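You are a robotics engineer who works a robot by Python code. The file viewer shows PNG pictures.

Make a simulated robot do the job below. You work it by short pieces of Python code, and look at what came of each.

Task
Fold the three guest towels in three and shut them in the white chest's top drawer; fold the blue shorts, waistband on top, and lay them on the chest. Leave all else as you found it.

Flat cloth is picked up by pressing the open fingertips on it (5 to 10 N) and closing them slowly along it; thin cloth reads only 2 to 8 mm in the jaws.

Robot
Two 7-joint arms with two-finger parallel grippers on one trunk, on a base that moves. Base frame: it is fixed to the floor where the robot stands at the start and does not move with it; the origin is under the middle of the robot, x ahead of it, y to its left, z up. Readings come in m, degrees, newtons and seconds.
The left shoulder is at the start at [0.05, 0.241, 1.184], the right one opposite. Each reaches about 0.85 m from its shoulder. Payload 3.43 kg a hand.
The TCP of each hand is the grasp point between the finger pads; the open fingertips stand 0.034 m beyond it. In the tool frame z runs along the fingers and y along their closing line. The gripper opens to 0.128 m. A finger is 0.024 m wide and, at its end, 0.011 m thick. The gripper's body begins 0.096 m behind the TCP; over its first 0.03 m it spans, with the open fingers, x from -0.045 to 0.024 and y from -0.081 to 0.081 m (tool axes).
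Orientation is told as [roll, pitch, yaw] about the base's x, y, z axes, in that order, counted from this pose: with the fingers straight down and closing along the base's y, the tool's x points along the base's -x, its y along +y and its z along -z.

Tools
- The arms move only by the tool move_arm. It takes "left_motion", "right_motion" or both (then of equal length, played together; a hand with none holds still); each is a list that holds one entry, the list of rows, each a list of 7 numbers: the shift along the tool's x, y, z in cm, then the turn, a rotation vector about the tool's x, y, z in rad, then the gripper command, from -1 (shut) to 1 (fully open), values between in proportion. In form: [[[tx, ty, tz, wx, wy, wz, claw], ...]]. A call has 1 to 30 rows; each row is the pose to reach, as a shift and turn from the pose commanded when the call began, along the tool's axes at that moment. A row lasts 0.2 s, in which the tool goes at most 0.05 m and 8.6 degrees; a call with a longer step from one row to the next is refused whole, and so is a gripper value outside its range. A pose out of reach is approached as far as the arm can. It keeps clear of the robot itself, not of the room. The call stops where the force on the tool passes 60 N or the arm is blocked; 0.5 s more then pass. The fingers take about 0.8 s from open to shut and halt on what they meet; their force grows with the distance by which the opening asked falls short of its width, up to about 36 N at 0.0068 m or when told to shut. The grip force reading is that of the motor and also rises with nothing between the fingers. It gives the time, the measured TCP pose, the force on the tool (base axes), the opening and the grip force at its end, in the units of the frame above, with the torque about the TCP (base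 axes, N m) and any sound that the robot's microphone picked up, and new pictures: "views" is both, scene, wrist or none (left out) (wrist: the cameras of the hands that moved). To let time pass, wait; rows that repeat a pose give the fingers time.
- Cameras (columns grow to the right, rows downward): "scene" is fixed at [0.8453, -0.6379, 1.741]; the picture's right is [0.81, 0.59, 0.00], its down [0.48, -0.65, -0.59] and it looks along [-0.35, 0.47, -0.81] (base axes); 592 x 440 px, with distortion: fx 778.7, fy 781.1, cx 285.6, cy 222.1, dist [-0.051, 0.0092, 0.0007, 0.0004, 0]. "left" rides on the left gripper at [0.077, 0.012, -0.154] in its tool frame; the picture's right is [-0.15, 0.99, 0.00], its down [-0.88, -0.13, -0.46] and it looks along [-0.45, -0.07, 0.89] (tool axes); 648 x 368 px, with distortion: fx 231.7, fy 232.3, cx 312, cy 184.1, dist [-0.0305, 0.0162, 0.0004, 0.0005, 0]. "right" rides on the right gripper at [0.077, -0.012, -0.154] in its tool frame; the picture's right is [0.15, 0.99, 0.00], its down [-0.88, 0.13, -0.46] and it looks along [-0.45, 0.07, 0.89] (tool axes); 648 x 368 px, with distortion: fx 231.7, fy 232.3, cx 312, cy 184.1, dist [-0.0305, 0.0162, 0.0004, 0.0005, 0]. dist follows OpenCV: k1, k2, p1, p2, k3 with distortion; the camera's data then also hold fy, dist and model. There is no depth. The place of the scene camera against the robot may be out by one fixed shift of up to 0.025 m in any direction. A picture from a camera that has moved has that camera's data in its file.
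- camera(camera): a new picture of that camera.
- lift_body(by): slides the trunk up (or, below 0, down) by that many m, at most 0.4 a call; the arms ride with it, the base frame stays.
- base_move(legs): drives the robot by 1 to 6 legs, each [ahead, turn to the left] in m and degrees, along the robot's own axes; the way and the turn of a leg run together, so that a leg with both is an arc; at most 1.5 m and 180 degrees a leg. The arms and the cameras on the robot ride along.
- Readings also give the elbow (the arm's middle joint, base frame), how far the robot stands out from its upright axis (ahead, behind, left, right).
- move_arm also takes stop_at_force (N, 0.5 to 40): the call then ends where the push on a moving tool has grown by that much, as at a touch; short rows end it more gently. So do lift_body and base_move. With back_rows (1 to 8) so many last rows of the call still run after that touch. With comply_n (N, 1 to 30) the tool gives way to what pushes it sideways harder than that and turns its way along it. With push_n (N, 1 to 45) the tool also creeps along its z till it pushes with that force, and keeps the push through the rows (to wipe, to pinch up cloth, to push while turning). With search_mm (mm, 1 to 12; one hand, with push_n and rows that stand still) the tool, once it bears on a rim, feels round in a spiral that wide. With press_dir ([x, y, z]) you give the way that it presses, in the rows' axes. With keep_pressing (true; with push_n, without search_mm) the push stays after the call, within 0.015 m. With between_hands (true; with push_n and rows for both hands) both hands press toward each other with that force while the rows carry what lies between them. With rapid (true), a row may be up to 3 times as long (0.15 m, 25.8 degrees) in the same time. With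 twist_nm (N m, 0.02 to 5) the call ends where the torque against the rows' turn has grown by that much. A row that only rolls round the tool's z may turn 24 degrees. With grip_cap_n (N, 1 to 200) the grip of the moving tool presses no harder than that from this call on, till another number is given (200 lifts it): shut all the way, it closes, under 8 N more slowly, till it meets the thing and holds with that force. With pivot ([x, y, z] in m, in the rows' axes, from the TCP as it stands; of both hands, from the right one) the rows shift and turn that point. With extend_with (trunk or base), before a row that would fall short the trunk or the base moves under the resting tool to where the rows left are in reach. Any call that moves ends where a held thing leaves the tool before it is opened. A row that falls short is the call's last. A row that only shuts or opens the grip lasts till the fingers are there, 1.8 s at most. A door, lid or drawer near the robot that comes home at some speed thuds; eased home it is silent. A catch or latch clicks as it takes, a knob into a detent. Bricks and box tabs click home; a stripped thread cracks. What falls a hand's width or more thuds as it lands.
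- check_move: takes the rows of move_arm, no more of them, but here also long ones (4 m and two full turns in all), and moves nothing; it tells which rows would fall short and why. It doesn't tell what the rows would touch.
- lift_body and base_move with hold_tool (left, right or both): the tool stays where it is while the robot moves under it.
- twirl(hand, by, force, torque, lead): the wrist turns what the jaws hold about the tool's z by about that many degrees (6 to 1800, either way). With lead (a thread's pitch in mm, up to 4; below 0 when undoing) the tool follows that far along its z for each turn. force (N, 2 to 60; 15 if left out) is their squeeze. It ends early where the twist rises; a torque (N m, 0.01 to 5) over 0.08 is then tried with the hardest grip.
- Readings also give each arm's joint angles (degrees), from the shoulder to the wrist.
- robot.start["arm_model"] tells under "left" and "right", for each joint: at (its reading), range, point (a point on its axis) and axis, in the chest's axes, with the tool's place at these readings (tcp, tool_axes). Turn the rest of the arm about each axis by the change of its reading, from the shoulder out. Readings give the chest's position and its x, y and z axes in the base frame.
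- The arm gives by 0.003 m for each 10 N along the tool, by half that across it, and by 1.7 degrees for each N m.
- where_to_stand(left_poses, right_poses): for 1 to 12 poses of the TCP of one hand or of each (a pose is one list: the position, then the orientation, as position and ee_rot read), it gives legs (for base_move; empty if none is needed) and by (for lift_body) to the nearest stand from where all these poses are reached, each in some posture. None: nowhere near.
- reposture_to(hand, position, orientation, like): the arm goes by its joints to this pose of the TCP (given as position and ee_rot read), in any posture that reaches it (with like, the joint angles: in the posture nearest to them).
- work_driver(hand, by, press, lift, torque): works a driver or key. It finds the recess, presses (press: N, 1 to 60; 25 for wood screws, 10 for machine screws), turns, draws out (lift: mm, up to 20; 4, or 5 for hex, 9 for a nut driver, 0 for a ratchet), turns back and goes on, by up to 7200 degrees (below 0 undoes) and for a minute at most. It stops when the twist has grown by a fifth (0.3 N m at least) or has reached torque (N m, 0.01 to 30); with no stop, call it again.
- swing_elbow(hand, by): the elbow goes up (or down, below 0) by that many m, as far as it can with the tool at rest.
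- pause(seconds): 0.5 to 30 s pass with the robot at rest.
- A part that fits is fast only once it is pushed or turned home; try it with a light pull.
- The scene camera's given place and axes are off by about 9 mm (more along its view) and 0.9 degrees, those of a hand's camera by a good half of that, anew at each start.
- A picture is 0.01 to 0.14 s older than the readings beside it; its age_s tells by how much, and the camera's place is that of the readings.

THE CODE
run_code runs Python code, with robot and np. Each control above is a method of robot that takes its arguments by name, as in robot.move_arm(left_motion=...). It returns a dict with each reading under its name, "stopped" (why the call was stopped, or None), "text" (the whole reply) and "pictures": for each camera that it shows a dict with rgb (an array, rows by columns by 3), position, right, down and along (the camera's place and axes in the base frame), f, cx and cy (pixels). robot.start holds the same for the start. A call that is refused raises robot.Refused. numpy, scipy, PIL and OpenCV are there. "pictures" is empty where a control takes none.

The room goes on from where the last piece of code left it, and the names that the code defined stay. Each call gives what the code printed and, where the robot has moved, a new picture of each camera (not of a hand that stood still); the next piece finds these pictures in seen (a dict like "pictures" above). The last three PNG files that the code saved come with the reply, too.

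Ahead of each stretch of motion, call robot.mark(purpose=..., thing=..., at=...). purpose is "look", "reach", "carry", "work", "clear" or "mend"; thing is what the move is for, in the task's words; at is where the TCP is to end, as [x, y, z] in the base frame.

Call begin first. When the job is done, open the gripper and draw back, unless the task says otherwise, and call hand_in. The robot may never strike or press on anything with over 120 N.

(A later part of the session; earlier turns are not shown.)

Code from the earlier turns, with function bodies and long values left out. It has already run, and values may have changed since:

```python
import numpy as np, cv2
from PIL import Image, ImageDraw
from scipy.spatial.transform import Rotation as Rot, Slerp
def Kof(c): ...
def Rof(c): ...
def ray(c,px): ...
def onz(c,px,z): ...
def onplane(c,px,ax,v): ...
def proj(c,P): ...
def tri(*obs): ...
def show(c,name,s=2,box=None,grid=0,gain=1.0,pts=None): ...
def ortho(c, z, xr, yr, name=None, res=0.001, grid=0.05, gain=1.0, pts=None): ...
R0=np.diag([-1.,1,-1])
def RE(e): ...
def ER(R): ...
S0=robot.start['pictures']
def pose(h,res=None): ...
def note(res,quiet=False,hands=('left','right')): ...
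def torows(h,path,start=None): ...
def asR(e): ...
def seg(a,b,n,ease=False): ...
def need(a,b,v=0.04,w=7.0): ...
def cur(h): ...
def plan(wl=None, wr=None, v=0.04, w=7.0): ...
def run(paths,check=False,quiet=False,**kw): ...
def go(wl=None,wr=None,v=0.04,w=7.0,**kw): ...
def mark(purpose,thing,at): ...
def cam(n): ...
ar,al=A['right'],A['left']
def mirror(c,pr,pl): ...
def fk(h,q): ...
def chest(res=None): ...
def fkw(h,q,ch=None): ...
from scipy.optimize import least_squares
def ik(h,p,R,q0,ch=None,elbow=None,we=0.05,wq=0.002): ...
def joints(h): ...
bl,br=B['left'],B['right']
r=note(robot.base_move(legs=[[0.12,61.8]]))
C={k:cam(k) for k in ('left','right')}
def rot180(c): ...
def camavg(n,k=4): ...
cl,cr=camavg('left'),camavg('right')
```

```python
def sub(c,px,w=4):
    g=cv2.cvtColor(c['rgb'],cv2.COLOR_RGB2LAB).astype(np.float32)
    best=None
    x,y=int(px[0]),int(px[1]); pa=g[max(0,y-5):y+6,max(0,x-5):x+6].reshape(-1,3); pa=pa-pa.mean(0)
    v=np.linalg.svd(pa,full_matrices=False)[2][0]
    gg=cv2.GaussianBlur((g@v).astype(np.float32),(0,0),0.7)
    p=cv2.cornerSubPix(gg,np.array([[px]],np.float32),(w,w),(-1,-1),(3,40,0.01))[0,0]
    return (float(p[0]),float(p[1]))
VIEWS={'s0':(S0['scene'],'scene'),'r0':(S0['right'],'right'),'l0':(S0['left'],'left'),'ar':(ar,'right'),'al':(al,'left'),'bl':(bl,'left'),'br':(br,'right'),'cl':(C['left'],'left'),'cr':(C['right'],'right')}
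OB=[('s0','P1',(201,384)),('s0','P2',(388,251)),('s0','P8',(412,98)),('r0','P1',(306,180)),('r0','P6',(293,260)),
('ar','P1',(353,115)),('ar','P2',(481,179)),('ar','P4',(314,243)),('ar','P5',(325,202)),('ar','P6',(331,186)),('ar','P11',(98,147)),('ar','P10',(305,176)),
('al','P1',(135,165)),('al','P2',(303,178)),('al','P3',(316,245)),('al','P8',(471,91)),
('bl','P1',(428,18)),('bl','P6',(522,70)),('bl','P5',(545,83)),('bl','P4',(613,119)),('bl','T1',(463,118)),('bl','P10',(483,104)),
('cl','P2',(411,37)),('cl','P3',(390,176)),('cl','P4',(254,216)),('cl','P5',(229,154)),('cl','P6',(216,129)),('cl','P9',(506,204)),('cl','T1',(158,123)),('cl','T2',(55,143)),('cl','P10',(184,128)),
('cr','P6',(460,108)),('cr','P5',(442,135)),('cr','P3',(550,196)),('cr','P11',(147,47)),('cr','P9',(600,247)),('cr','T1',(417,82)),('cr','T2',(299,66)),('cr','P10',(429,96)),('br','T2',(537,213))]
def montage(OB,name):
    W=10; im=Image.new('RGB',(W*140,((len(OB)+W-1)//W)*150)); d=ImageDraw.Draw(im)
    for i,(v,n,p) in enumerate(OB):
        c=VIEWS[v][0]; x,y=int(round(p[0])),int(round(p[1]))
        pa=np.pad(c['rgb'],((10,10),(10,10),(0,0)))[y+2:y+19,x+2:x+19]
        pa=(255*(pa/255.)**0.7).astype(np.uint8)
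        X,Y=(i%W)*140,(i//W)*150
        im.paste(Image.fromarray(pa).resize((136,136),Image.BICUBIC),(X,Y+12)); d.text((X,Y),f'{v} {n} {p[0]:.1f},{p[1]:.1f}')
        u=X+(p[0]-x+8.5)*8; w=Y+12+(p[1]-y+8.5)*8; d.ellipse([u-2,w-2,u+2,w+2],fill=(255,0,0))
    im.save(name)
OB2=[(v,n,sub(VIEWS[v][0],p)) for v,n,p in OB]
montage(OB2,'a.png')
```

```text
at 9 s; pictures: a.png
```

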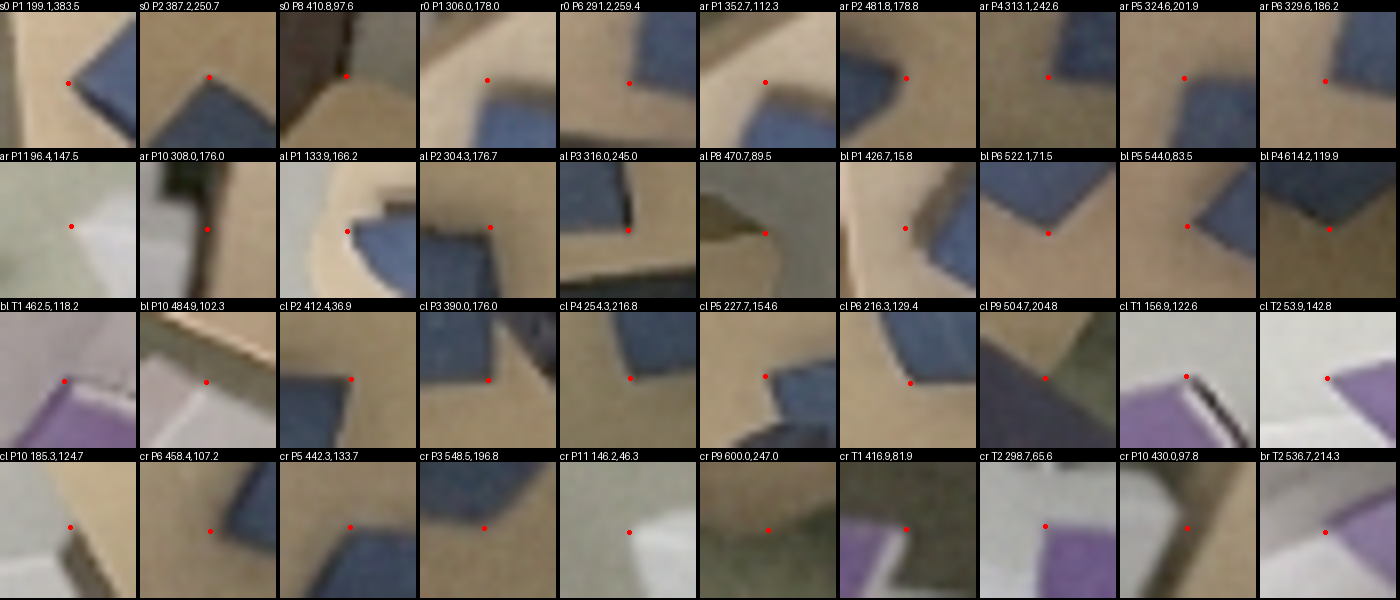

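```python
fix={('r0','P1'):(305.5,180),('ar','P1'):(352.6,114),('ar','P2'):(481,178.5),('ar','P10'):(306,175.3),('bl','P1'):(428.3,19.5),('bl','P10'):(483.8,103.2),('cl','P3'):(390.6,176.2),('cl','P10'):(184.3,128.3),('cr','P6'):(459.8,107.3),('cr','P10'):(428.6,96),('al','P1'):(134.3,165.2),('cr','P11'):(146.5,46),('s0','P1'):(200,383.6)}
OB2=[(v,n,fix.get((v,n),p)) for v,n,p in OB2 if (v,n) not in [('cl','P9'),('cr','P9')]]
OB2+=[('ar','K1',(221.3,129.8)),('al','K1',(98.5,193)),('br','K1',(505,181.5)),('cl','K1',(98,111)),('cr','K1',(300.5,45)),('ar','K2',(243,98.7)),('br','K2',(472,142.5)),('bl','K2',(367,123.5)),('cl','K2',(145,77)),('cr','K2',(307.5,26.5))]
for h,c in (('left',C['left']),('right',C['right'])):
    p,R=pose(h)
    pts=[p+R@np.array([x,y,0.034]) for y in (-0.064,-0.075,0.064,0.075) for x in (0.012,-0.012)]
    show(c,h+'.png',6,(205,125,425,215),grid=10,gain=1.6,pts=pts); print(proj(c,pts))
```

```text
[[238.0274 164.4424]
 [245.531  188.3988]
 [226.0204 166.1674]
 [234.0843 189.9321]
 [385.645  143.6465]
 [385.7915 169.7058]
 [398.8661 141.82  ]
 [398.3239 168.044 ]]
[[239.9198 142.4713]
 [239.7243 168.5641]
 [226.7398 140.6563]
 [227.2312 166.9084]
 [387.5263 163.2042]
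 [379.9514 187.245 ]
 [399.569  164.9292]
 [391.4282 188.7819]]
at 9 s; pictures: left.png, right.png
```

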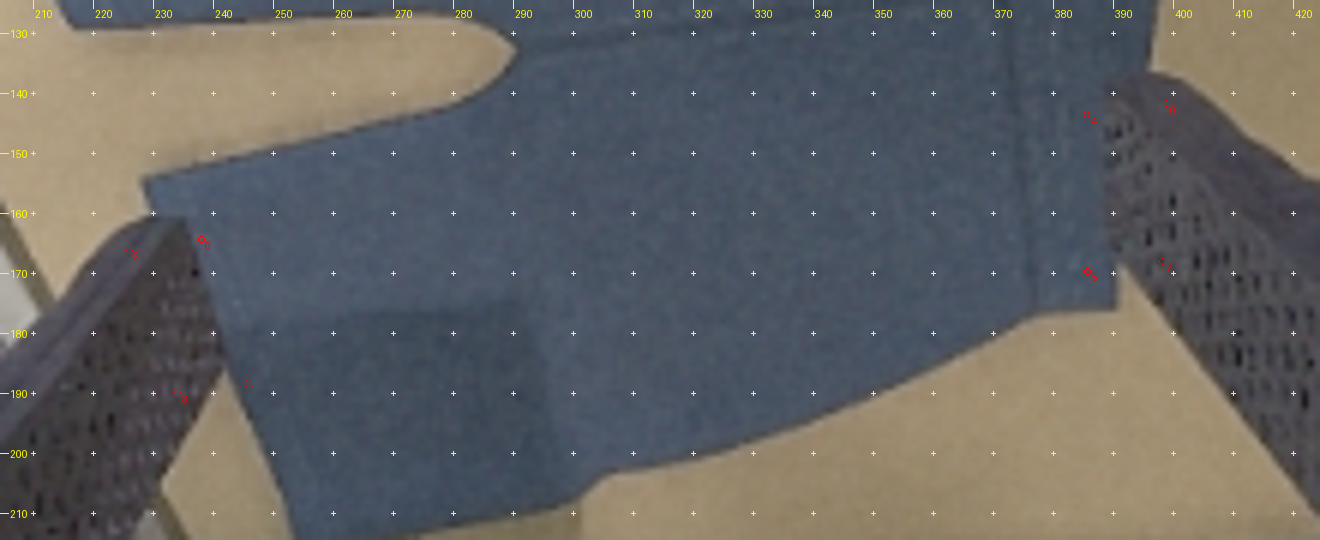

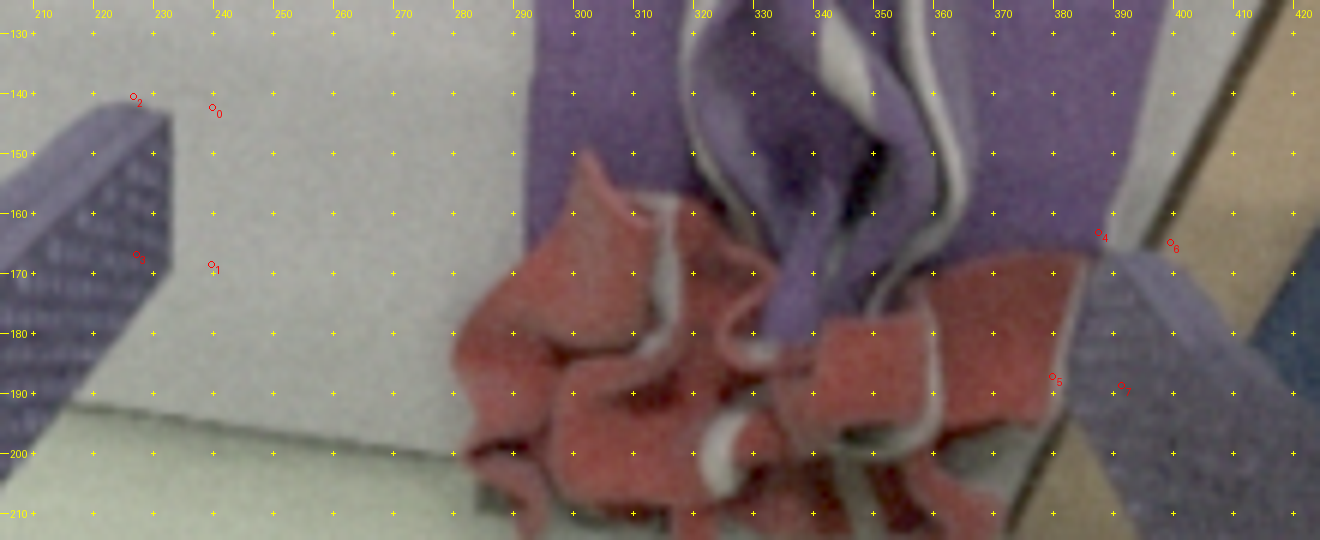

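```python
def corr(c,x):
    d=dict(c); R=Rof(c); d['position']=np.array(c['position'])+R.T@x[:3]
    R2=Rot.from_rotvec(x[3:]).as_matrix().T@R; d['right'],d['down'],d['along']=R2; return d
FT={'left':[(235.3,160.7),(242.2,186),(388.8,138.3),(388.8,165.5)],'right':[(233,143.3),(233,169.3),(388.2,166.3),(380.5,191)]}
FP={h:(pose(h),C[h]) for h in ('left','right')}
def bundle(OB2,extra=None):
    names=sorted({n for _,n,_ in OB2}); P0=[tri(*[(VIEWS[v][0],p) for v,m,p in OB2 if m==n])[0] for n in names]
    ci={'scene':0,'left':1,'right':2}
    def f(x,rep=False):
        X=x[:18].reshape(3,6); ft=x[18:21]; P=x[21:].reshape(-1,3); e=[]
        for v,n,p in OB2:
            c,k=VIEWS[v]; d=proj(corr(c,X[ci[k]]),P[names.index(n)])[0]-p; e+=list(d/0.7)
            if rep and np.linalg.norm(d)>1.2: print(v,n,d)
        for h in FT:
            (p,R),c=FP[h]
            pts=[p+R@np.array([xx*ft[0],y*ft[1],ft[2]]) for y in (-1,1) for xx in (1,-1)]
            d=(proj(corr(c,X[ci[h]]),pts)-FT[h]); e+=list(d.ravel()/0.6)
            if rep: print(h,d.ravel())
        e+=list(X[0]/np.array([.012,.012,.015,.01,.01,.01])); e+=list(X[1]/np.array([.003,.003,.004,.006,.006,.006])); e+=list(X[2]/np.array([.003,.003,.004,.006,.006,.006]))
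        e+=list((ft-[0.012,0.065,0.034])/[0.001,0.002,0.001])
        if extra: e+=extra(dict(zip(names,P)))
        return np.array(e)
    o=least_squares(f,np.r_[np.zeros(18),0.012,0.065,0.034,np.ravel(P0)],loss='soft_l1',x_scale=0.01)
    f(o.x,True); return o.x[:18].reshape(3,6),o.x[18:21],dict(zip(names,o.x[21:].reshape(-1,3)))
X,ft,PT=bundle(OB2)
print(X,ft)
for k,v in PT.items(): print(k,v)
```

```text
ar P10 [-0.2373  2.4954]
al P2 [0.1146 1.481 ]
al K1 [0.5259 1.2796]
br K1 [-1.327  -0.1314]
left [-0.2949  0.1341  0.6142 -0.6288 -0.2259  0.4317 -0.2647 -0.0646]
right [-0.1063 -0.3603 -0.0565  0.4098  0.4437  0.024   0.0974 -0.0166]
[[ 0.0066 -0.0142  0.0133  0.0052  0.0078  0.0171]
 [-0.0013  0.0027  0.0015 -0.003   0.0062  0.0029]
 [ 0.0052 -0.0021  0.0044  0.0003 -0.0114 -0.0117]] [0.0121 0.066  0.034 ]
K1 [ 0.659  -0.6385  0.6304]
K2 [ 0.6591 -0.6385  0.4108]
P1 [ 0.4878 -0.3243  0.7708]
P10 [ 0.6738 -0.3901  0.7584]
P11 [ 0.6699 -0.8857  0.7653]
P2 [0.5842 0.0038 0.7714]
P3 [ 0.8473 -0.0045  0.7744]
P4 [ 0.9237 -0.3334  0.7749]
P5 [ 0.7384 -0.3301  0.7666]
P6 [ 0.681  -0.3285  0.7685]
P8 [0.4467 0.3212 0.7551]
T1 [ 0.6514 -0.4252  0.7676]
T2 [ 0.6591 -0.6288  0.7677]
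at 9 s; pictures: none, as the robot has not moved
```

```python
CX={'scene':X[0],'left':X[1],'right':X[2]}
def fixc(c,n):
    d=corr(c,CX[n]); return d if n=='scene' else rot180(d)
def look(n,k=3):
    cs=[cam(n) for _ in range(k)]; c=dict(cs[-1]); c['rgb']=np.mean([x['rgb'] for x in cs],0).round().astype(np.uint8); return fixc(c,n)
cl,cr,cs=look('left'),look('right'),look('scene')
show(cr,'a.png',2,None,grid=20,gain=1.3)
print('shelf corner',tri((cs,(482,293)),(cr,(-2,49))))
for z in (1.04,1.06,1.08,1.1): print(z,onz(cs,(482,293),z),onz(cs,(385,438),z),onz(cr,(100,57),z),onz(cr,(620,125),z),'low',onz(cr,(100,79),z),onz(cr,(620,144),z))
ortho(cs,0.77,(0.42,1.0),(-0.45,0.35),'b.png',res=0.0008,gain=1.3,pts=[PT[k] for k in ('P1','P2','P3','P4','P5','P6')]);
show(al,'c.png',6,(560,30,648,150),grid=10,gain=1.3)
```

```text
shelf corner (array([ 0.7697, -0.1821,  1.0725]), [0.0034, 0.0034])
1.04 [ 0.7635 -0.1579  1.04  ] [ 0.7604 -0.3503  1.04  ] [ 0.8596 -0.1979  1.04  ] [ 0.844  -0.9355  1.04  ] low [ 0.7952 -0.2561  1.04  ] [ 0.7969 -0.9048  1.04  ]
1.06 [ 0.7656 -0.1711  1.06  ] [ 0.7627 -0.358   1.06  ] [ 0.8152 -0.2533  1.06  ] [ 0.8017 -0.8896  1.06  ] low [ 0.7595 -0.3035  1.06  ] [ 0.761  -0.8631  1.06  ]
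1.08 [ 0.7678 -0.1843  1.08  ] [ 0.765  -0.3657  1.08  ] [ 0.7707 -0.3087  1.08  ] [ 0.7594 -0.8437  1.08  ] low [ 0.7239 -0.3509  1.08  ] [ 0.7252 -0.8215  1.08  ]
1.1 [ 0.77   -0.1975  1.1   ] [ 0.7672 -0.3734  1.1   ] [ 0.7262 -0.3641  1.1   ] [ 0.7171 -0.7978  1.1   ] low [ 0.6883 -0.3984  1.1   ] [ 0.6894 -0.7798  1.1   ]
at 9 s; pictures: a.png, b.png, c.png
```

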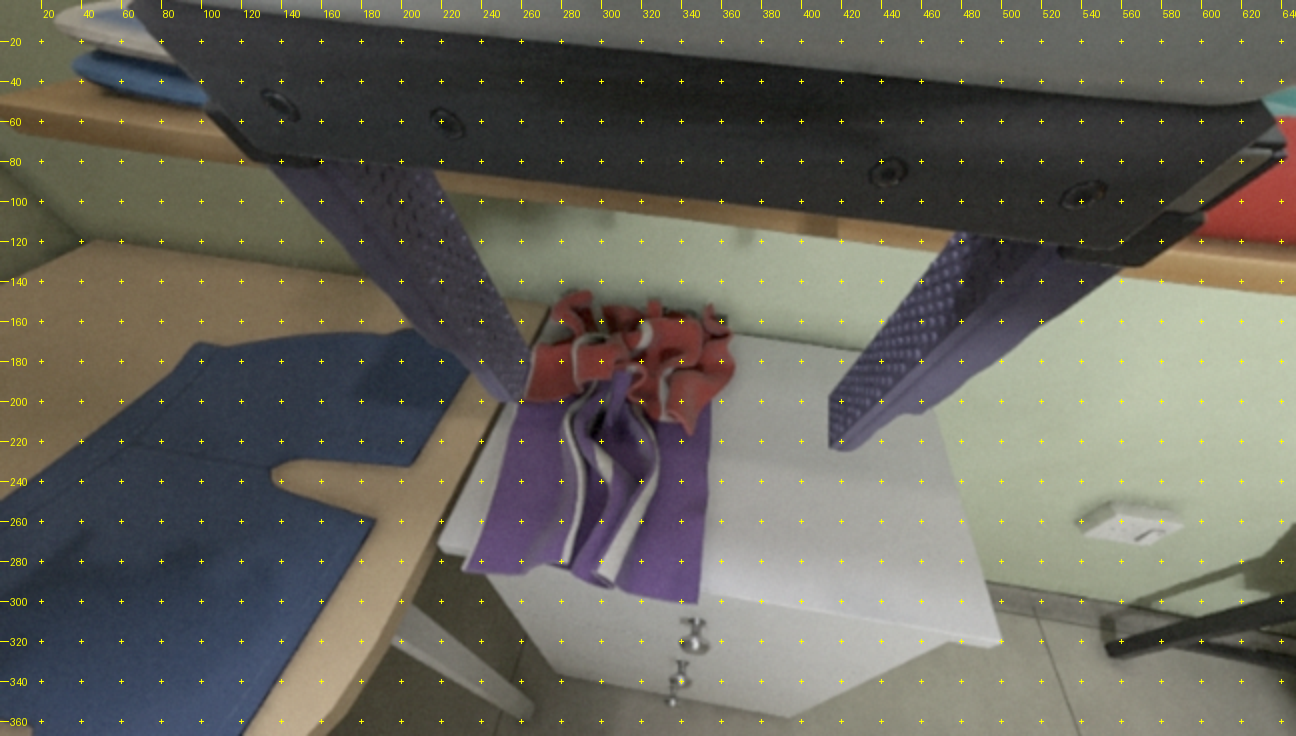

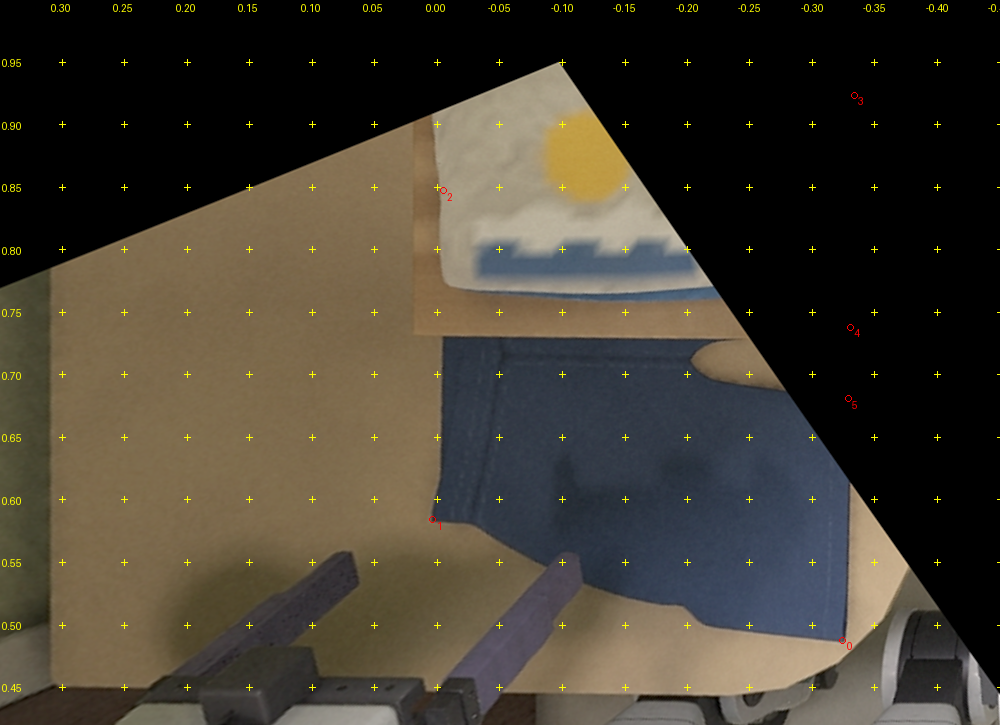

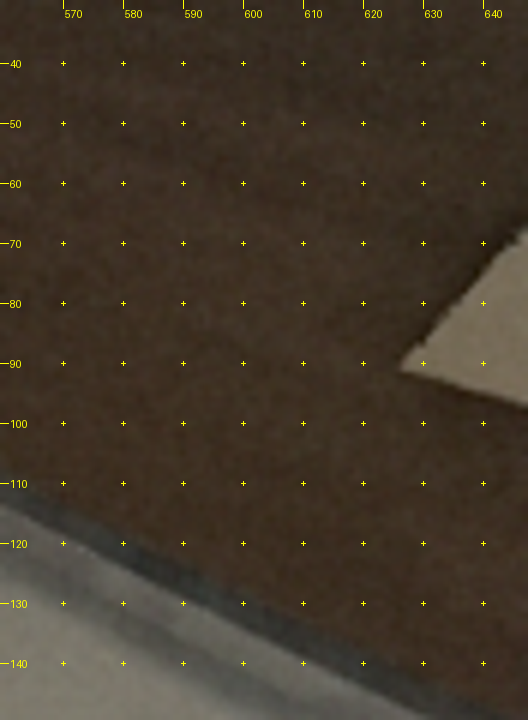

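```python
lib4=r'''
def Ry(a): return Rot.from_euler('y',a,degrees=True).as_matrix()
def Rx(a): return Rot.from_euler('x',a,degrees=True).as_matrix()
def Rz(a): return Rot.from_euler('z',a,degrees=True).as_matrix()
def ori(yaw=0,pitch=0,roll=0,az=0): return Rz(az)@Rx(roll)@Ry(pitch)@Rz(yaw)@R0
def tcp(tip,R): return np.array(tip,float)-0.034*asR(R)[:,2]
def tip(h): p,R=pose(h); return p+0.034*R[:,2]
def G(w): return max(-1.,min(1.,w/0.064-1))
def boxpts(x,y,z,n=3): return np.array([[a,b,c] for a in np.linspace(*x,n) for b in np.linspace(*y,2*n+1) for c in np.linspace(*z,n)])
BODY=np.vstack([boxpts((-0.045,0.03),(-0.088,0.088),(-0.175,-0.096)),boxpts((-0.085,-0.03),(-0.03,0.03),(-0.185,-0.11)),boxpts((0.06,0.105),(-0.03,0.03),(-0.19,-0.145))])
OBST={'shelf':((0.765,-1.4,1.057),(1.05,-0.18,1.25)),'wallL':((-1,0.335,0),(1.1,0.5,2.5)),'wallF':((1.005,-2,0),(1.2,0.5,2.5)),'table':((0.447,-0.385,0.73),(1.0,0.32,0.758)),'chest':((0.672,-0.886,0),(1.0,-0.39,0.76)),'handle':((0.2,0.27,0.9),(0.42,0.35,1.1))}
def dbox(P,b):
    lo,hi=map(np.array,b); d=np.maximum(lo-P,P-hi); return np.where((d>0).any(-1),np.linalg.norm(np.maximum(d,0),axis=-1),d.max(-1))
def spheres(p,R,pts):
    S=[(p+BODY@R.T,0.0,'body'),(p+np.outer([-0.19,-0.21],R[:,2]),0.05,'wr'),(pts[5][None],0.068,'wr'),(np.linspace(pts[5],pts[3],8),0.055,'fore'),(pts[3][None],0.068,'elb'),(np.linspace(pts[1],pts[3],6),0.06,'up')]
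    return S
def preview(paths,ch=None,q0=None,verbose=True,lim=0.04):
    out={}
    for h,path in paths.items():
        q=joints(h) if q0 is None else np.array(q0[h],float); worst={}; Q=[]; emax=0
        for i,(p,R,g) in enumerate(path):
            q,e,pts=ik(h,np.array(p),R,q,ch); Q.append((q,pts)); emax=max(emax,e)
            for P,rad,nm in spheres(np.array(p),asR(R),pts):
                for k,b in OBST.items():
                    d=float(dbox(P,b).min()-rad)
                    if d<worst.get(k,(9,))[0]: worst[k]=(round(d,3),nm,i)
        out[h]=Q
        if verbose:
            qs=np.array([a for a,_ in Q]); print(h,'ikerr %.4f'%emax,{k:v for k,v in worst.items() if v[0]<lim},'\n   qend',q.round(0),'elbow',pts[3].round(2),'q7',qs[:,6].min().round(),qs[:,6].max().round(),'q6',qs[:,5].min().round(),qs[:,5].max().round())
    return out
'''
open('lib4.py','w').write(lib4); exec(lib4)
p,R=pose('left'); show(cs,'a.png',3,(220,0,460,320),gain=1.3,pts=np.array([p+R@np.array([a,b,c]) for (xs,ys,zs) in [((-0.045,0.03),(-0.088,0.088),(-0.175,-0.096)),((-0.085,),(-0.03,0.03),(-0.185,-0.11)),((0.105,),(-0.03,0.03),(-0.19,-0.145)),((0,),(-0.066,0.066),(0.034,))] for a in xs for b in ys for c in zs]))
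ZT=0.758
RL,RR=ori(90),ori(-90)
w0=0.046
hov=plan([(tcp((0.608,-0.019,0.83),RL),RL,G(w0))],[(tcp((0.513,-0.303,0.83),RR),RR,G(w0))])
def arc(a,b,hgt,n,Rf,g=-1,t0=0,t1=1):
    a=np.array(a,float);b=np.array(b,float); out=[]
    for t in np.linspace(t0,t1,n+1)[1:]:
        s=(1-np.cos(np.pi*t))/2; P=a+(b-a)*s; P[2]+=hgt*np.sin(np.pi*t); R=Rf(t); out.append((tcp(P,R),R,g))
    return out
f1={'left':arc((0.628,-0.019,0.765),(0.80,-0.024,0.785),0.065,16,lambda t:ori(90)),'right':arc((0.533,-0.303,0.765),(0.884,-0.311,0.785),0.125,16,lambda t:ori(-90,-48*min(1,t/0.65)))}
preview({h:hov[h]+f1[h] for h in hov},lim=0.08); print(len(hov['left']))
run({h:hov[h]+f1[h] for h in hov},check=True) if len(hov['left'])+16<=30 else None
```

```text
left ikerr 0.0000 {'shelf': (0.052, 'body', 25)} 
   qend [  97.   17. -132.   67.  -65.   58.  -51.] elbow [0.59 0.12 1.21] q7 -78.0 -14.0 q6 42.0 59.0
right ikerr 0.1433 {'shelf': (0.007, 'body', 26), 'table': (0.049, 'body', 29), 'chest': (0.058, 'body', 29)} 
   qend [ -64.  145.   32.  112. -154.   34.   28.] elbow [ 0.53 -0.61  1.28] q7 -137.0 28.0 q6 34.0 75.0
14
right hand would fall short: row 13, 14, 15, 16, 17, 18, 19, 20, 21, 22, 23, 24, 25, 26, 27, 28, 29, 30 (row 13: joint 1, 2 at its end (1 is at the shoulder); short by 0.023 m and 5.0 degrees; another posture of the arm reaches the last pose; with extend_with the robot looks for a place from which the rows are in reach)
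at 9 s; pictures: scene, a.png
```

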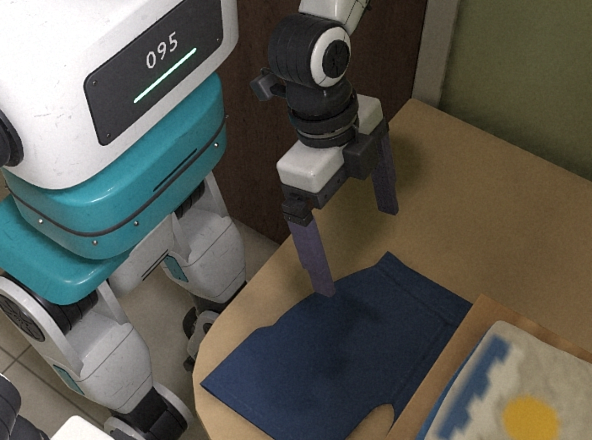

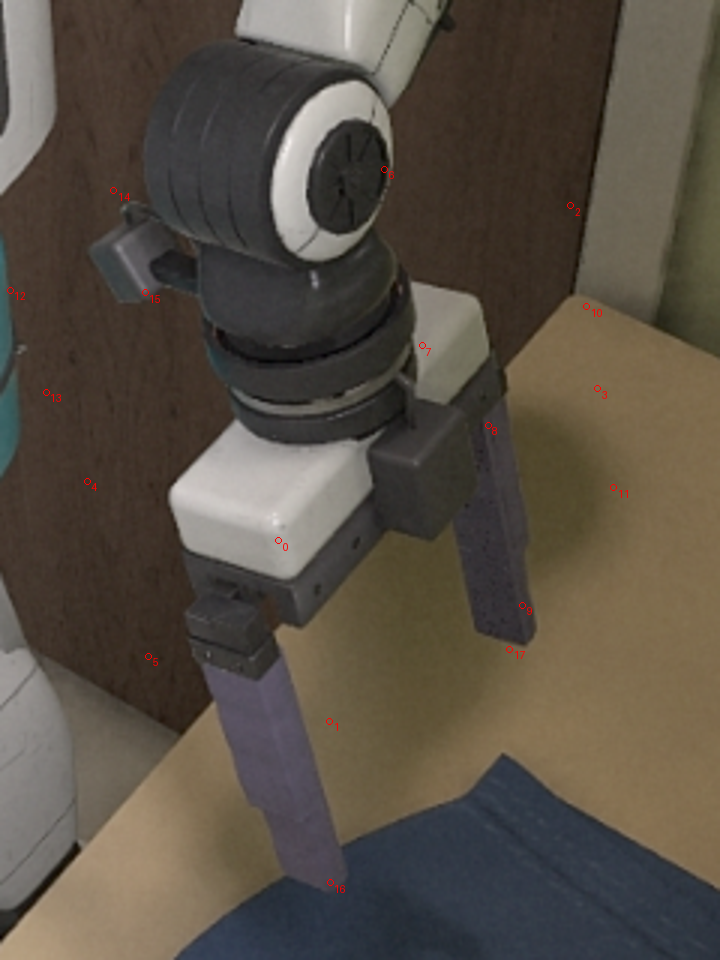

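```python
BODY=np.vstack([boxpts((-0.04,0.026),(-0.082,0.082),(-0.148,-0.096)),boxpts((-0.06,-0.03),(-0.025,0.025),(-0.16,-0.10)),boxpts((0.06,0.105),(-0.03,0.03),(-0.19,-0.145))])
tgt=tcp((0.525,-0.31,0.90),RR)
def jpath(h,q0,q1,n=12):
    for t in np.linspace(0,1,n+1):
        q=q0+(q1-q0)*t; p,R,pts=fkw(h,q); w={}
        for P,rad,nm in spheres(p,R,pts):
            for k,b in OBST.items():
                d=float(dbox(P,b).min()-rad)
                if d<min(0.08,w.get(k,(9,))[0]): w[k]=(round(d,3),nm)
        print(' %.2f'%t,p.round(3),ER(R).round(0),pts[3].round(2),w)
for seed in ([90,40,110,120,70,50,0],[60,50,90,120,-70,50,0],[60,50,90,120,-90,70,-60],[90,40,120,120,-90,70,-60],[90,40,120,120,90,-70,100]):
    q,e,pts=ik('right',tgt,RR,seed); print(q.round(0),round(e,4),pts[3].round(2))
q,e,pts=ik('right',tgt,RR,[75,45,110,120,-80,60,-40]); print(q,e)
jpath('right',joints('right'),q)
print(joints('right'),joints('left'))
```

```text
[134. -21. 145. 142.  85.  58. 170.] 0.1718 [ 0.51 -0.34  1.38]
[ 138.  -21.  145.  142. -101.  -57.   -3.] 0.1705 [ 0.5  -0.34  1.39]
[  60.   32.  -65.  136. -103.  113.    5.] 0.0001 [ 0.53 -0.59  1.06]
[ 138.  -21.  145.  142. -101.  -57.   -3.] 0.1705 [ 0.5  -0.34  1.39]
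[134. -21. 145. 142.  85.  58. 170.] 0.1718 [ 0.51 -0.34  1.38]
[ 142.0032  -21.      145.      138.5297   69.4133   57.8314 -170.    ] 0.17423379349979892
 0.00 [ 0.652 -0.593  1.063] [  0. -16.   0.] [ 0.32 -0.73  1.28] {}
 0.08 [ 0.653 -0.516  1.184] [ 22. -34.  -1.] [ 0.3  -0.75  1.23] {}
 0.17 [ 0.595 -0.466  1.311] [ 46. -52.  -5.] [ 0.31 -0.75  1.18] {}
 0.25 [ 0.482 -0.449  1.406] [ 81. -69. -21.] [ 0.34 -0.74  1.13] {}
 0.33 [ 0.341 -0.461  1.439] [165. -77. -87.] [ 0.38 -0.72  1.1 ] {}
 0.42 [ 0.211 -0.491  1.401] [-135.  -63. -130.] [ 0.43 -0.7   1.09] {}
 0.50 [ 0.125 -0.528  1.305] [-109.  -45. -138.] [ 0.49 -0.66  1.1 ] {}
 0.58 [ 0.103 -0.558  1.181] [ -90.  -28. -137.] [ 0.54 -0.62  1.14] {}
 0.67 [ 0.144 -0.573  1.063] [ -73.  -11. -133.] [ 0.57 -0.57  1.19] {}
 0.75 [ 0.231 -0.568  0.976] [ -56.    2. -126.] [ 0.58 -0.51  1.25] {}
 0.83 [ 0.337 -0.542  0.933] [ -39.   12. -117.] [ 0.57 -0.46  1.32] {}
 0.92 [ 0.439 -0.5    0.93 ] [ -20.   18. -105.] [ 0.54 -0.4   1.37] {}
 1.00 [ 0.521 -0.451  0.953] [ -3.  19. -94.] [ 0.48 -0.34  1.41] {}
[  -7.   106.6   17.9  117.2  -78.8   77.8 -148.4] [ 135.7   13.9 -119.   122.2  -73.7   58.4  -83.8]
at 9 s; pictures: none, as the robot has not moved
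```

```python
for seed in ([110,30,-120,130,-75,60,-30],[90,35,-95,130,-85,80,-20],[70,35,-80,130,-95,95,0]):
    q,e,pts=ik('right',tgt,RR,seed); print(q.round(0),round(e,4),pts[3].round(2))
    jpath('right',joints('right'),q,8)
```

```text
[ 119.   29. -121.  136.  -82.   61.    7.] 0.0 [ 0.54 -0.58  1.31]
 0.00 [ 0.652 -0.593  1.063] [  0. -16.   0.] [ 0.32 -0.73  1.28] {}
 0.12 [ 0.64  -0.577  1.029] [ 15. -12. -23.] [ 0.3  -0.75  1.22] {}
 0.25 [ 0.639 -0.522  1.002] [ 25.   0. -38.] [ 0.32 -0.75  1.17] {'shelf': (0.074, 'body')}
 0.38 [ 0.637 -0.443  0.991] [ 29.  14. -46.] [ 0.35 -0.74  1.14] {'shelf': (0.063, 'body')}
 0.50 [ 0.622 -0.358  0.992] [ 27.  25. -51.] [ 0.41 -0.72  1.12] {'shelf': (0.064, 'body')}
 0.62 [ 0.59  -0.289  0.992] [ 18.  30. -57.] [ 0.46 -0.69  1.14] {}
 0.75 [ 0.552 -0.254  0.98 ] [  7.  27. -66.] [ 0.51 -0.66  1.18] {}
 0.88 [ 0.525 -0.26   0.956] [ -1.  16. -77.] [ 0.54 -0.62  1.24] {}
 1.00 [ 0.525 -0.31   0.934] [ -0.   0. -90.] [ 0.54 -0.58  1.31] {}
[ 94.  37. -97. 136. -91.  85.   8.] 0.0 [ 0.55 -0.61  1.2 ]
 0.00 [ 0.652 -0.593  1.063] [  0. -16.   0.] [ 0.32 -0.73  1.28] {}
 0.12 [ 0.633 -0.588  1.027] [ 11. -11. -22.] [ 0.31 -0.74  1.23] {}
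 0.25 [ 0.623 -0.552  0.994] [ 18.  -1. -39.] [ 0.31 -0.75  1.18] {}
 0.38 [ 0.616 -0.495  0.971] [ 19.  10. -50.] [ 0.34 -0.74  1.14] {'shelf': (0.075, 'body')}
 0.50 [ 0.607 -0.429  0.96 ] [ 16.  19. -59.] [ 0.38 -0.73  1.12] {'shelf': (0.075, 'body')}
 0.62 [ 0.589 -0.367  0.956] [  9.  22. -67.] [ 0.43 -0.71  1.11] {}
 0.75 [ 0.564 -0.322  0.953] [  2.  20. -75.] [ 0.48 -0.68  1.12] {}
 0.88 [ 0.54  -0.301  0.945] [ -2.  12. -82.] [ 0.52 -0.65  1.15] {}
 1.00 [ 0.525 -0.31   0.934] [ -0.   0. -90.] [ 0.55 -0.61  1.2 ] {}
[ 75.  36. -79. 136. -97. 100.   7.] 0.0 [ 0.54 -0.61  1.12]
 0.00 [ 0.652 -0.593  1.063] [  0. -16.   0.] [ 0.32 -0.73  1.28] {}
 0.12 [ 0.628 -0.592  1.025] [  9. -10. -22.] [ 0.31 -0.74  1.23] {}
 0.25 [ 0.612 -0.564  0.988] [ 14.  -1. -38.] [ 0.31 -0.75  1.18] {}
 0.38 [ 0.601 -0.517  0.96 ] [ 14.   8. -51.] [ 0.33 -0.74  1.14] {}
 0.50 [ 0.591 -0.461  0.944] [ 10.  15. -62.] [ 0.37 -0.73  1.1 ] {}
 0.62 [ 0.577 -0.404  0.937] [  4.  18. -71.] [ 0.41 -0.71  1.08] {}
 0.75 [ 0.559 -0.356  0.936] [ -1.  16. -78.] [ 0.46 -0.68  1.08] {}
 0.88 [ 0.54  -0.324  0.935] [ -3.   9. -84.] [ 0.5  -0.64  1.09] {}
 1.00 [ 0.525 -0.31   0.934] [ -0.   0. -90.] [ 0.54 -0.61  1.12] {}
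at 9 s; pictures: none, as the robot has not moved
```

```python
pl=tcp((0.608,-0.019,0.80),RL); pr=tcp((0.513,-0.303,0.83),RR)
mark('reach','the blue shorts',pl)
r=go([(pl,RL,G(w0))],None,w=8.2)
q,e,pts=ik('right',pr,RR,[94,37,-97,136,-91,85,8]); print(q,e); jpath('right',joints('right'),q,6)
mark('reach','the blue shorts',pr)
r=note(robot.reposture_to(hand='right',position=list(pr),orientation=[0,0,-90],like=list(q)))
print(joints('left'),joints('right'))
cl,cr,cs=look('left'),look('right'),look('scene')
show(cl,'left.png',2,gain=1.3); show(cr,'right.png',2,gain=1.3)
```

```text
t 11.8 stopped: None
  left [0.6077, -0.0187, 0.8337] [0.0, 0.2, 89.9] F [0.5, -0.7, 0.5] w 0.046 gf 0.1 el [0.534, 0.232, 1.22]
  > left joints allow a turn about the tool's z of: [160.0, -180.0]
  > stops so far: 1
[  85.0803   34.0988 -104.9712  134.386  -105.4939   80.3688   12.2668] 8.777544985038855e-06
 0.00 [ 0.652 -0.593  1.063] [  0. -16.   0.] [ 0.32 -0.73  1.28] {}
 0.17 [ 0.628 -0.585  0.998] [ 12.  -8. -29.] [ 0.31 -0.75  1.21] {}
 0.33 [ 0.615 -0.522  0.943] [ 16.   6. -49.] [ 0.33 -0.74  1.15] {'shelf': (0.076, 'body')}
 0.50 [ 0.601 -0.432  0.911] [ 12.  17. -62.] [ 0.38 -0.73  1.1 ] {'shelf': (0.08, 'body')}
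 0.67 [ 0.574 -0.347  0.897] [  4.  20. -73.] [ 0.44 -0.69  1.09] {}
 0.83 [ 0.537 -0.298  0.883] [ -2.  13. -82.] [ 0.51 -0.65  1.11] {}
 1.00 [ 0.513 -0.303  0.864] [ -0.  -0. -90.] [ 0.56 -0.6   1.16] {}
t 15.8 stopped: None
  left [0.6078, -0.0188, 0.8338] [-0.1, 0.2, 89.8] F [-0.2, -2.5, -0.7] w 0.046 gf 0.0 el [0.534, 0.232, 1.22]
  right [0.5135, -0.3032, 0.864] [-0.1, 0.0, -89.9] F [-0.7, 2.2, 1.7] w 0.1279 gf 0.1 el [0.555, -0.597, 1.149]
  > stops so far: 1
[ 101.1   39.9 -126.5  119.   -97.    60.2  -12.1] [  83.4   34.5 -103.5  134.3 -106.    81.6   11.6]
at 16 s; pictures: scene, right, left, left.png, right.png
```

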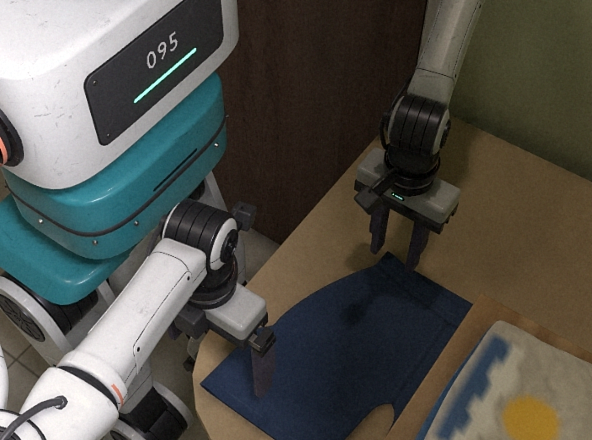

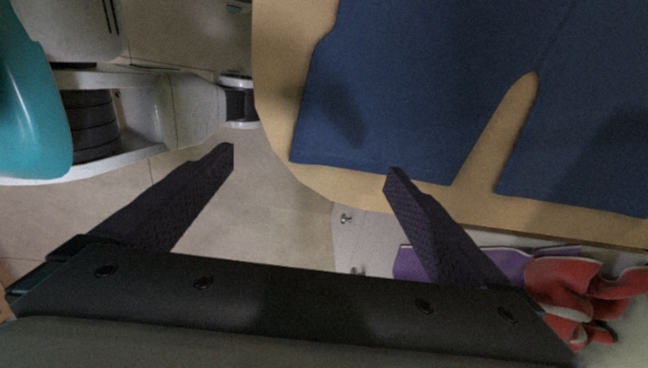

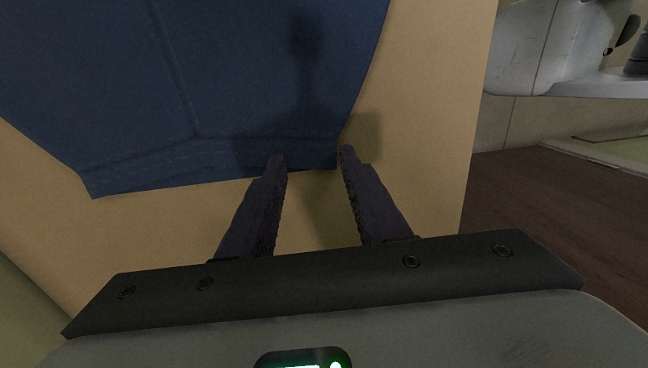

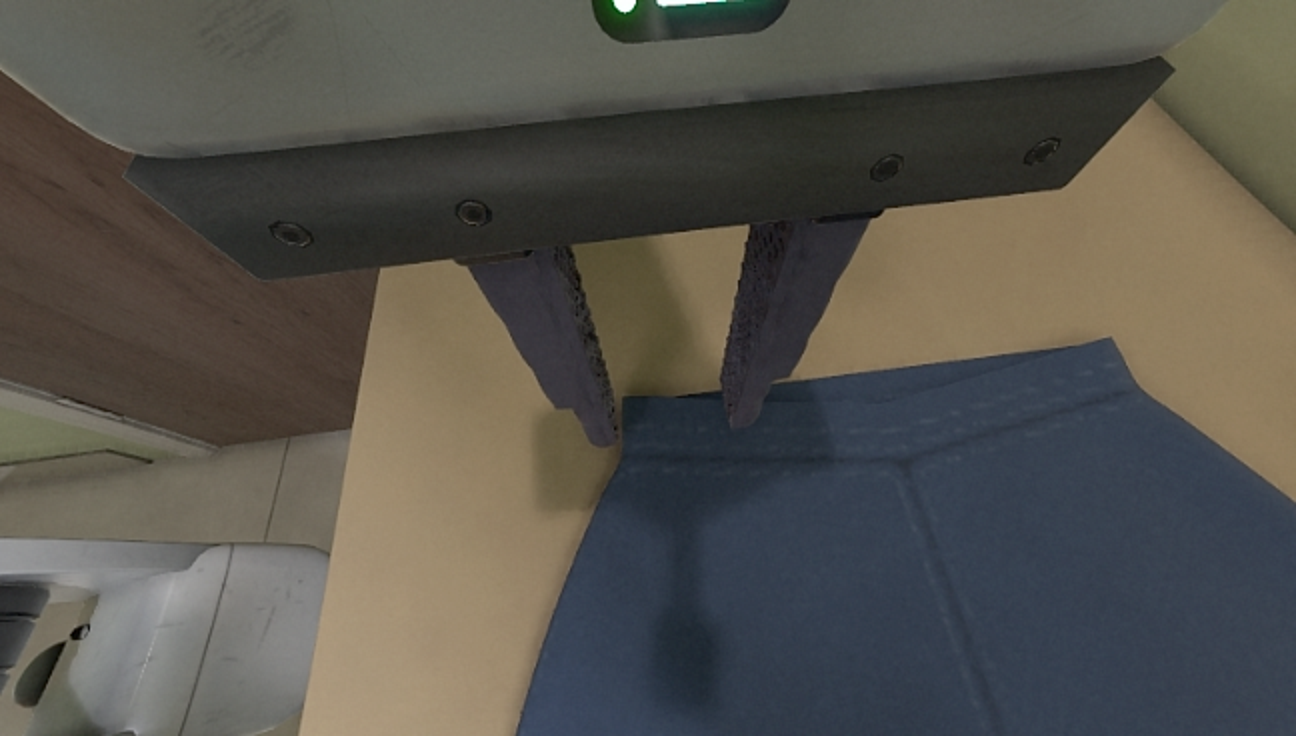

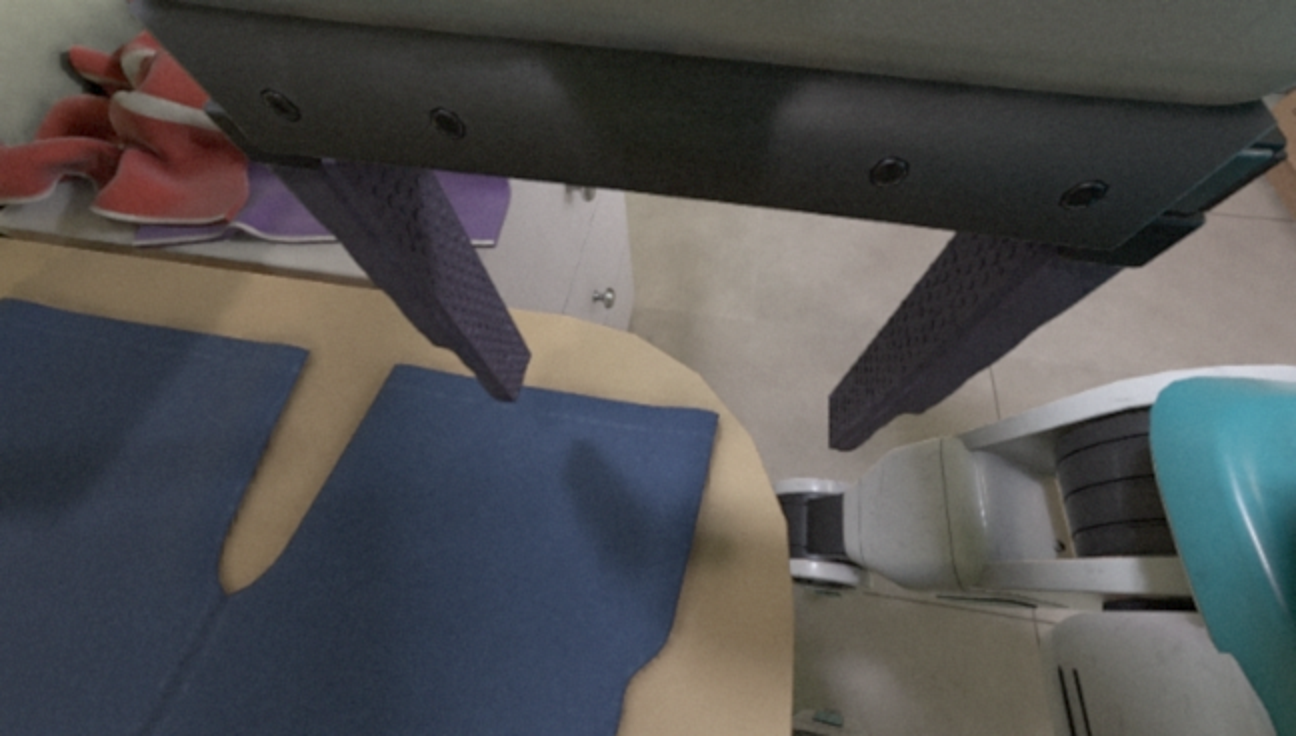

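```python
VIEWS['dl']=(cam('left'),'left'); VIEWS['dr']=(cam('right'),'right')
new=[('dl','P2',(336,169)),('dl','P3',(92,198)),('dr','P1',(289,161)),('dr','P6',(450,185)),('dr','P5',(494,192)),('dr','T1',(400,245))]
new=[(v,n,sub(VIEWS[v][0],p,3)) for v,n,p in new]; montage(new,'a.png')
OB2+=new
X,ft,PT=bundle(OB2); print(X,ft)
for k,v in PT.items(): print(k,v)
CX={'scene':X[0],'left':X[1],'right':X[2]}
```

```text
ar P1 [-1.19    0.5643]
ar P10 [-0.2461  2.3056]
left [-0.1776  0.0339  0.6525 -0.7309 -0.3105  0.5731 -0.4055 -0.0041]
right [-0.0275 -0.5758 -0.0066  0.2675  0.9753  0.0283  0.5507  0.0241]
[[ 0.0062 -0.0088  0.0132  0.0078  0.0086  0.011 ]
 [-0.0021  0.0029  0.0035 -0.0019  0.0098  0.002 ]
 [ 0.0047 -0.0023  0.0072 -0.0005 -0.0106 -0.0125]] [0.012  0.0652 0.0338]
K1 [ 0.6621 -0.6387  0.6266]
K2 [ 0.6622 -0.639   0.4065]
P1 [ 0.4903 -0.3249  0.7672]
P10 [ 0.6758 -0.3899  0.7559]
P11 [ 0.6723 -0.8853  0.7636]
P2 [0.5851 0.0042 0.7689]
P3 [ 0.8498 -0.0021  0.7713]
P4 [ 0.9258 -0.3324  0.7733]
P5 [ 0.7413 -0.3293  0.7636]
P6 [ 0.6834 -0.328   0.7656]
P8 [0.4465 0.3211 0.7549]
T1 [ 0.6538 -0.4251  0.7647]
T2 [ 0.6618 -0.6294  0.7643]
at 16 s; pictures: a.png
```

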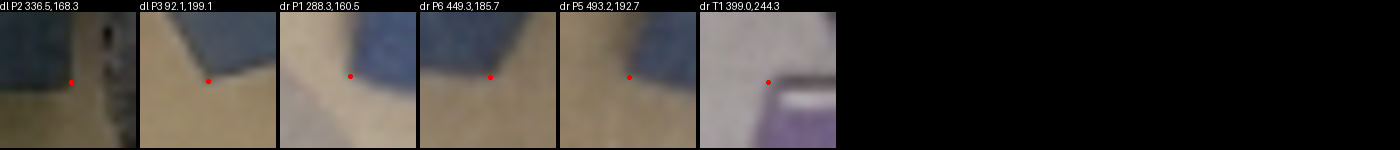

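```python
pl=tcp((0.611,-0.019,0.772),RL); pr=tcp((0.517,-0.303,0.772),RR)
mark('reach','the blue shorts',pr)
r=go([(pl,RL,G(w0),4)],[(pr,RR,G(w0),4)])
r=go([(pl,RL,G(w0),5)],[(pr,RR,G(w0),5)],push_n=7)
print(tip('left'),tip('right'))
```

```text
t 17.1 stopped: None
  left [0.6114, -0.0192, 0.8057] [0.3, -0.2, 90.3] F [-0.2, -0.8, -0.5] w 0.046 gf 0.0 el [0.541, 0.226, 1.199]
  right [0.5166, -0.3026, 0.8058] [-0.1, -0.1, -90.0] F [0.0, 1.8, 2.7] w 0.0456 gf 0.0 el [0.551, -0.592, 1.115]
  > left joints allow a turn about the tool's z of: [160.0, -190.0]
  > right joints allow a turn about the tool's z of: [190.0, -200.0]
  > stops so far: 1
t 18.3 stopped: None
  left [0.6111, -0.0188, 0.7971] [-0.2, 0.1, 90.0] F [-1.0, -0.4, 8.6] w 0.046 gf 0.0 el [0.541, 0.226, 1.193]
  right [0.5165, -0.303, 0.8021] [0.4, 0.3, -90.0] F [0.9, 1.3, 3.0] w 0.0456 gf 0.1 el [0.55, -0.593, 1.113]
  > left joints allow a turn about the tool's z of: [160.0, -190.0]
  > right joints allow a turn about the tool's z of: [190.0, -200.0]
  > stops so far: 1
[ 0.6112 -0.0189  0.7631] [ 0.5167 -0.3028  0.7681]
at 18 s; pictures: scene, right, left
```

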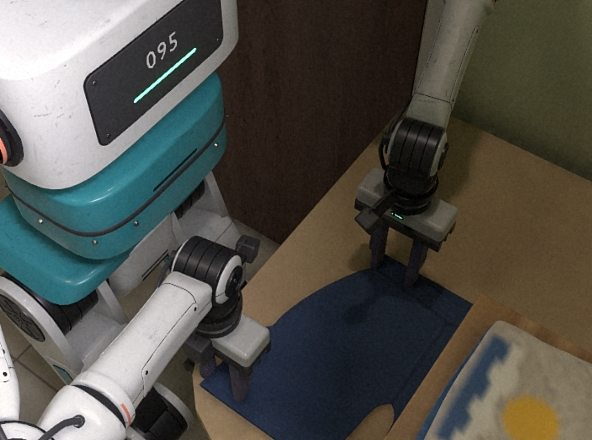

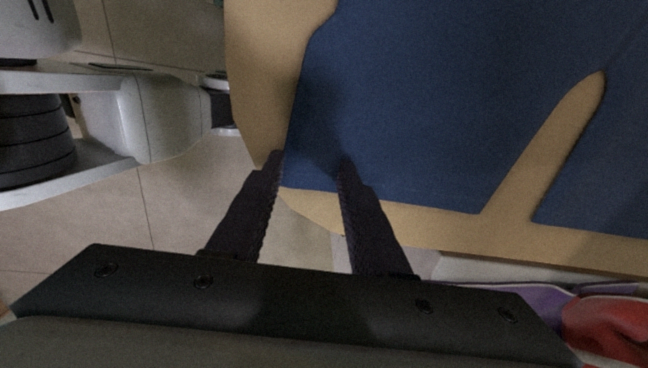

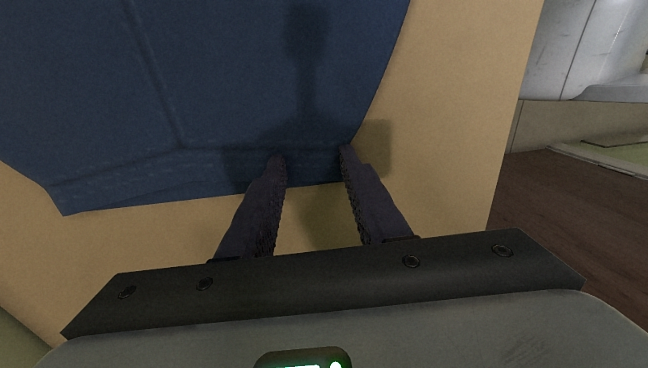

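```python
p,R=pose('right'); r=go(None,[(np.r_[p[:2],0.7955],RR,G(w0),2),(np.r_[p[:2],0.7955],RR,G(w0),2)])
def pinch_rows(h,w0,n=7,shift=(0,0,0),hold=3):
    p,R=pose(h); out=[]
    for i in range(1,n+hold+1):
        t=min(1,i/n); ts=np.clip((i-1)/n,0,1)
        out.append((p+np.array(shift)*ts,R,G(w0*(1-t)) if t<1 else -1.))
    return out
if 4.5<r['right_ft_force'][2]<14:
    mark('reach','the blue shorts',pose('right')[0]+[0.018,0,0])
    r=run({h:pinch_rows(h,w0,shift=(0.018,0,0)) for h in ('left','right')})
    cl,cr,cs=look('left'),look('right'),look('scene')
    show(cl,'left.png',5,(240,140,440,290),gain=1.8); show(cr,'right.png',5,(240,140,440,290),gain=1.8); show(cs,'scene.png',3,(180,200,490,440),gain=1.6)
```

```text
t 19.2 stopped: None
  right [0.5165, -0.303, 0.7965] [0.2, -0.1, -90.0] F [-0.2, -0.1, 6.9] w 0.0456 gf 0.2 el [0.55, -0.591, 1.11]
  > right joints allow a turn about the tool's z of: [190.0, -200.0]
  > stops so far: 1
t 21.8 stopped: None
  left [0.6254, -0.02, 0.7973] [0.2, 0.1, 90.0] F [-4.9, -0.7, 9.6] w 0.0059 gf 7.1 el [0.544, 0.222, 1.192]
  right [0.533, -0.3027, 0.7969] [-0.4, 0.0, -89.8] F [-2.8, 2.2, 5.9] w 0.0023 gf 25.4 el [0.5511, -0.592, 1.113]
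  > left joints allow a turn about the tool's z of: [160.0, -190.0]
  > right joints allow a turn about the tool's z of: [190.0, -190.0]
  > stops so far: 1
at 22 s; pictures: scene, right, left, left.png, right.png, scene.png
```

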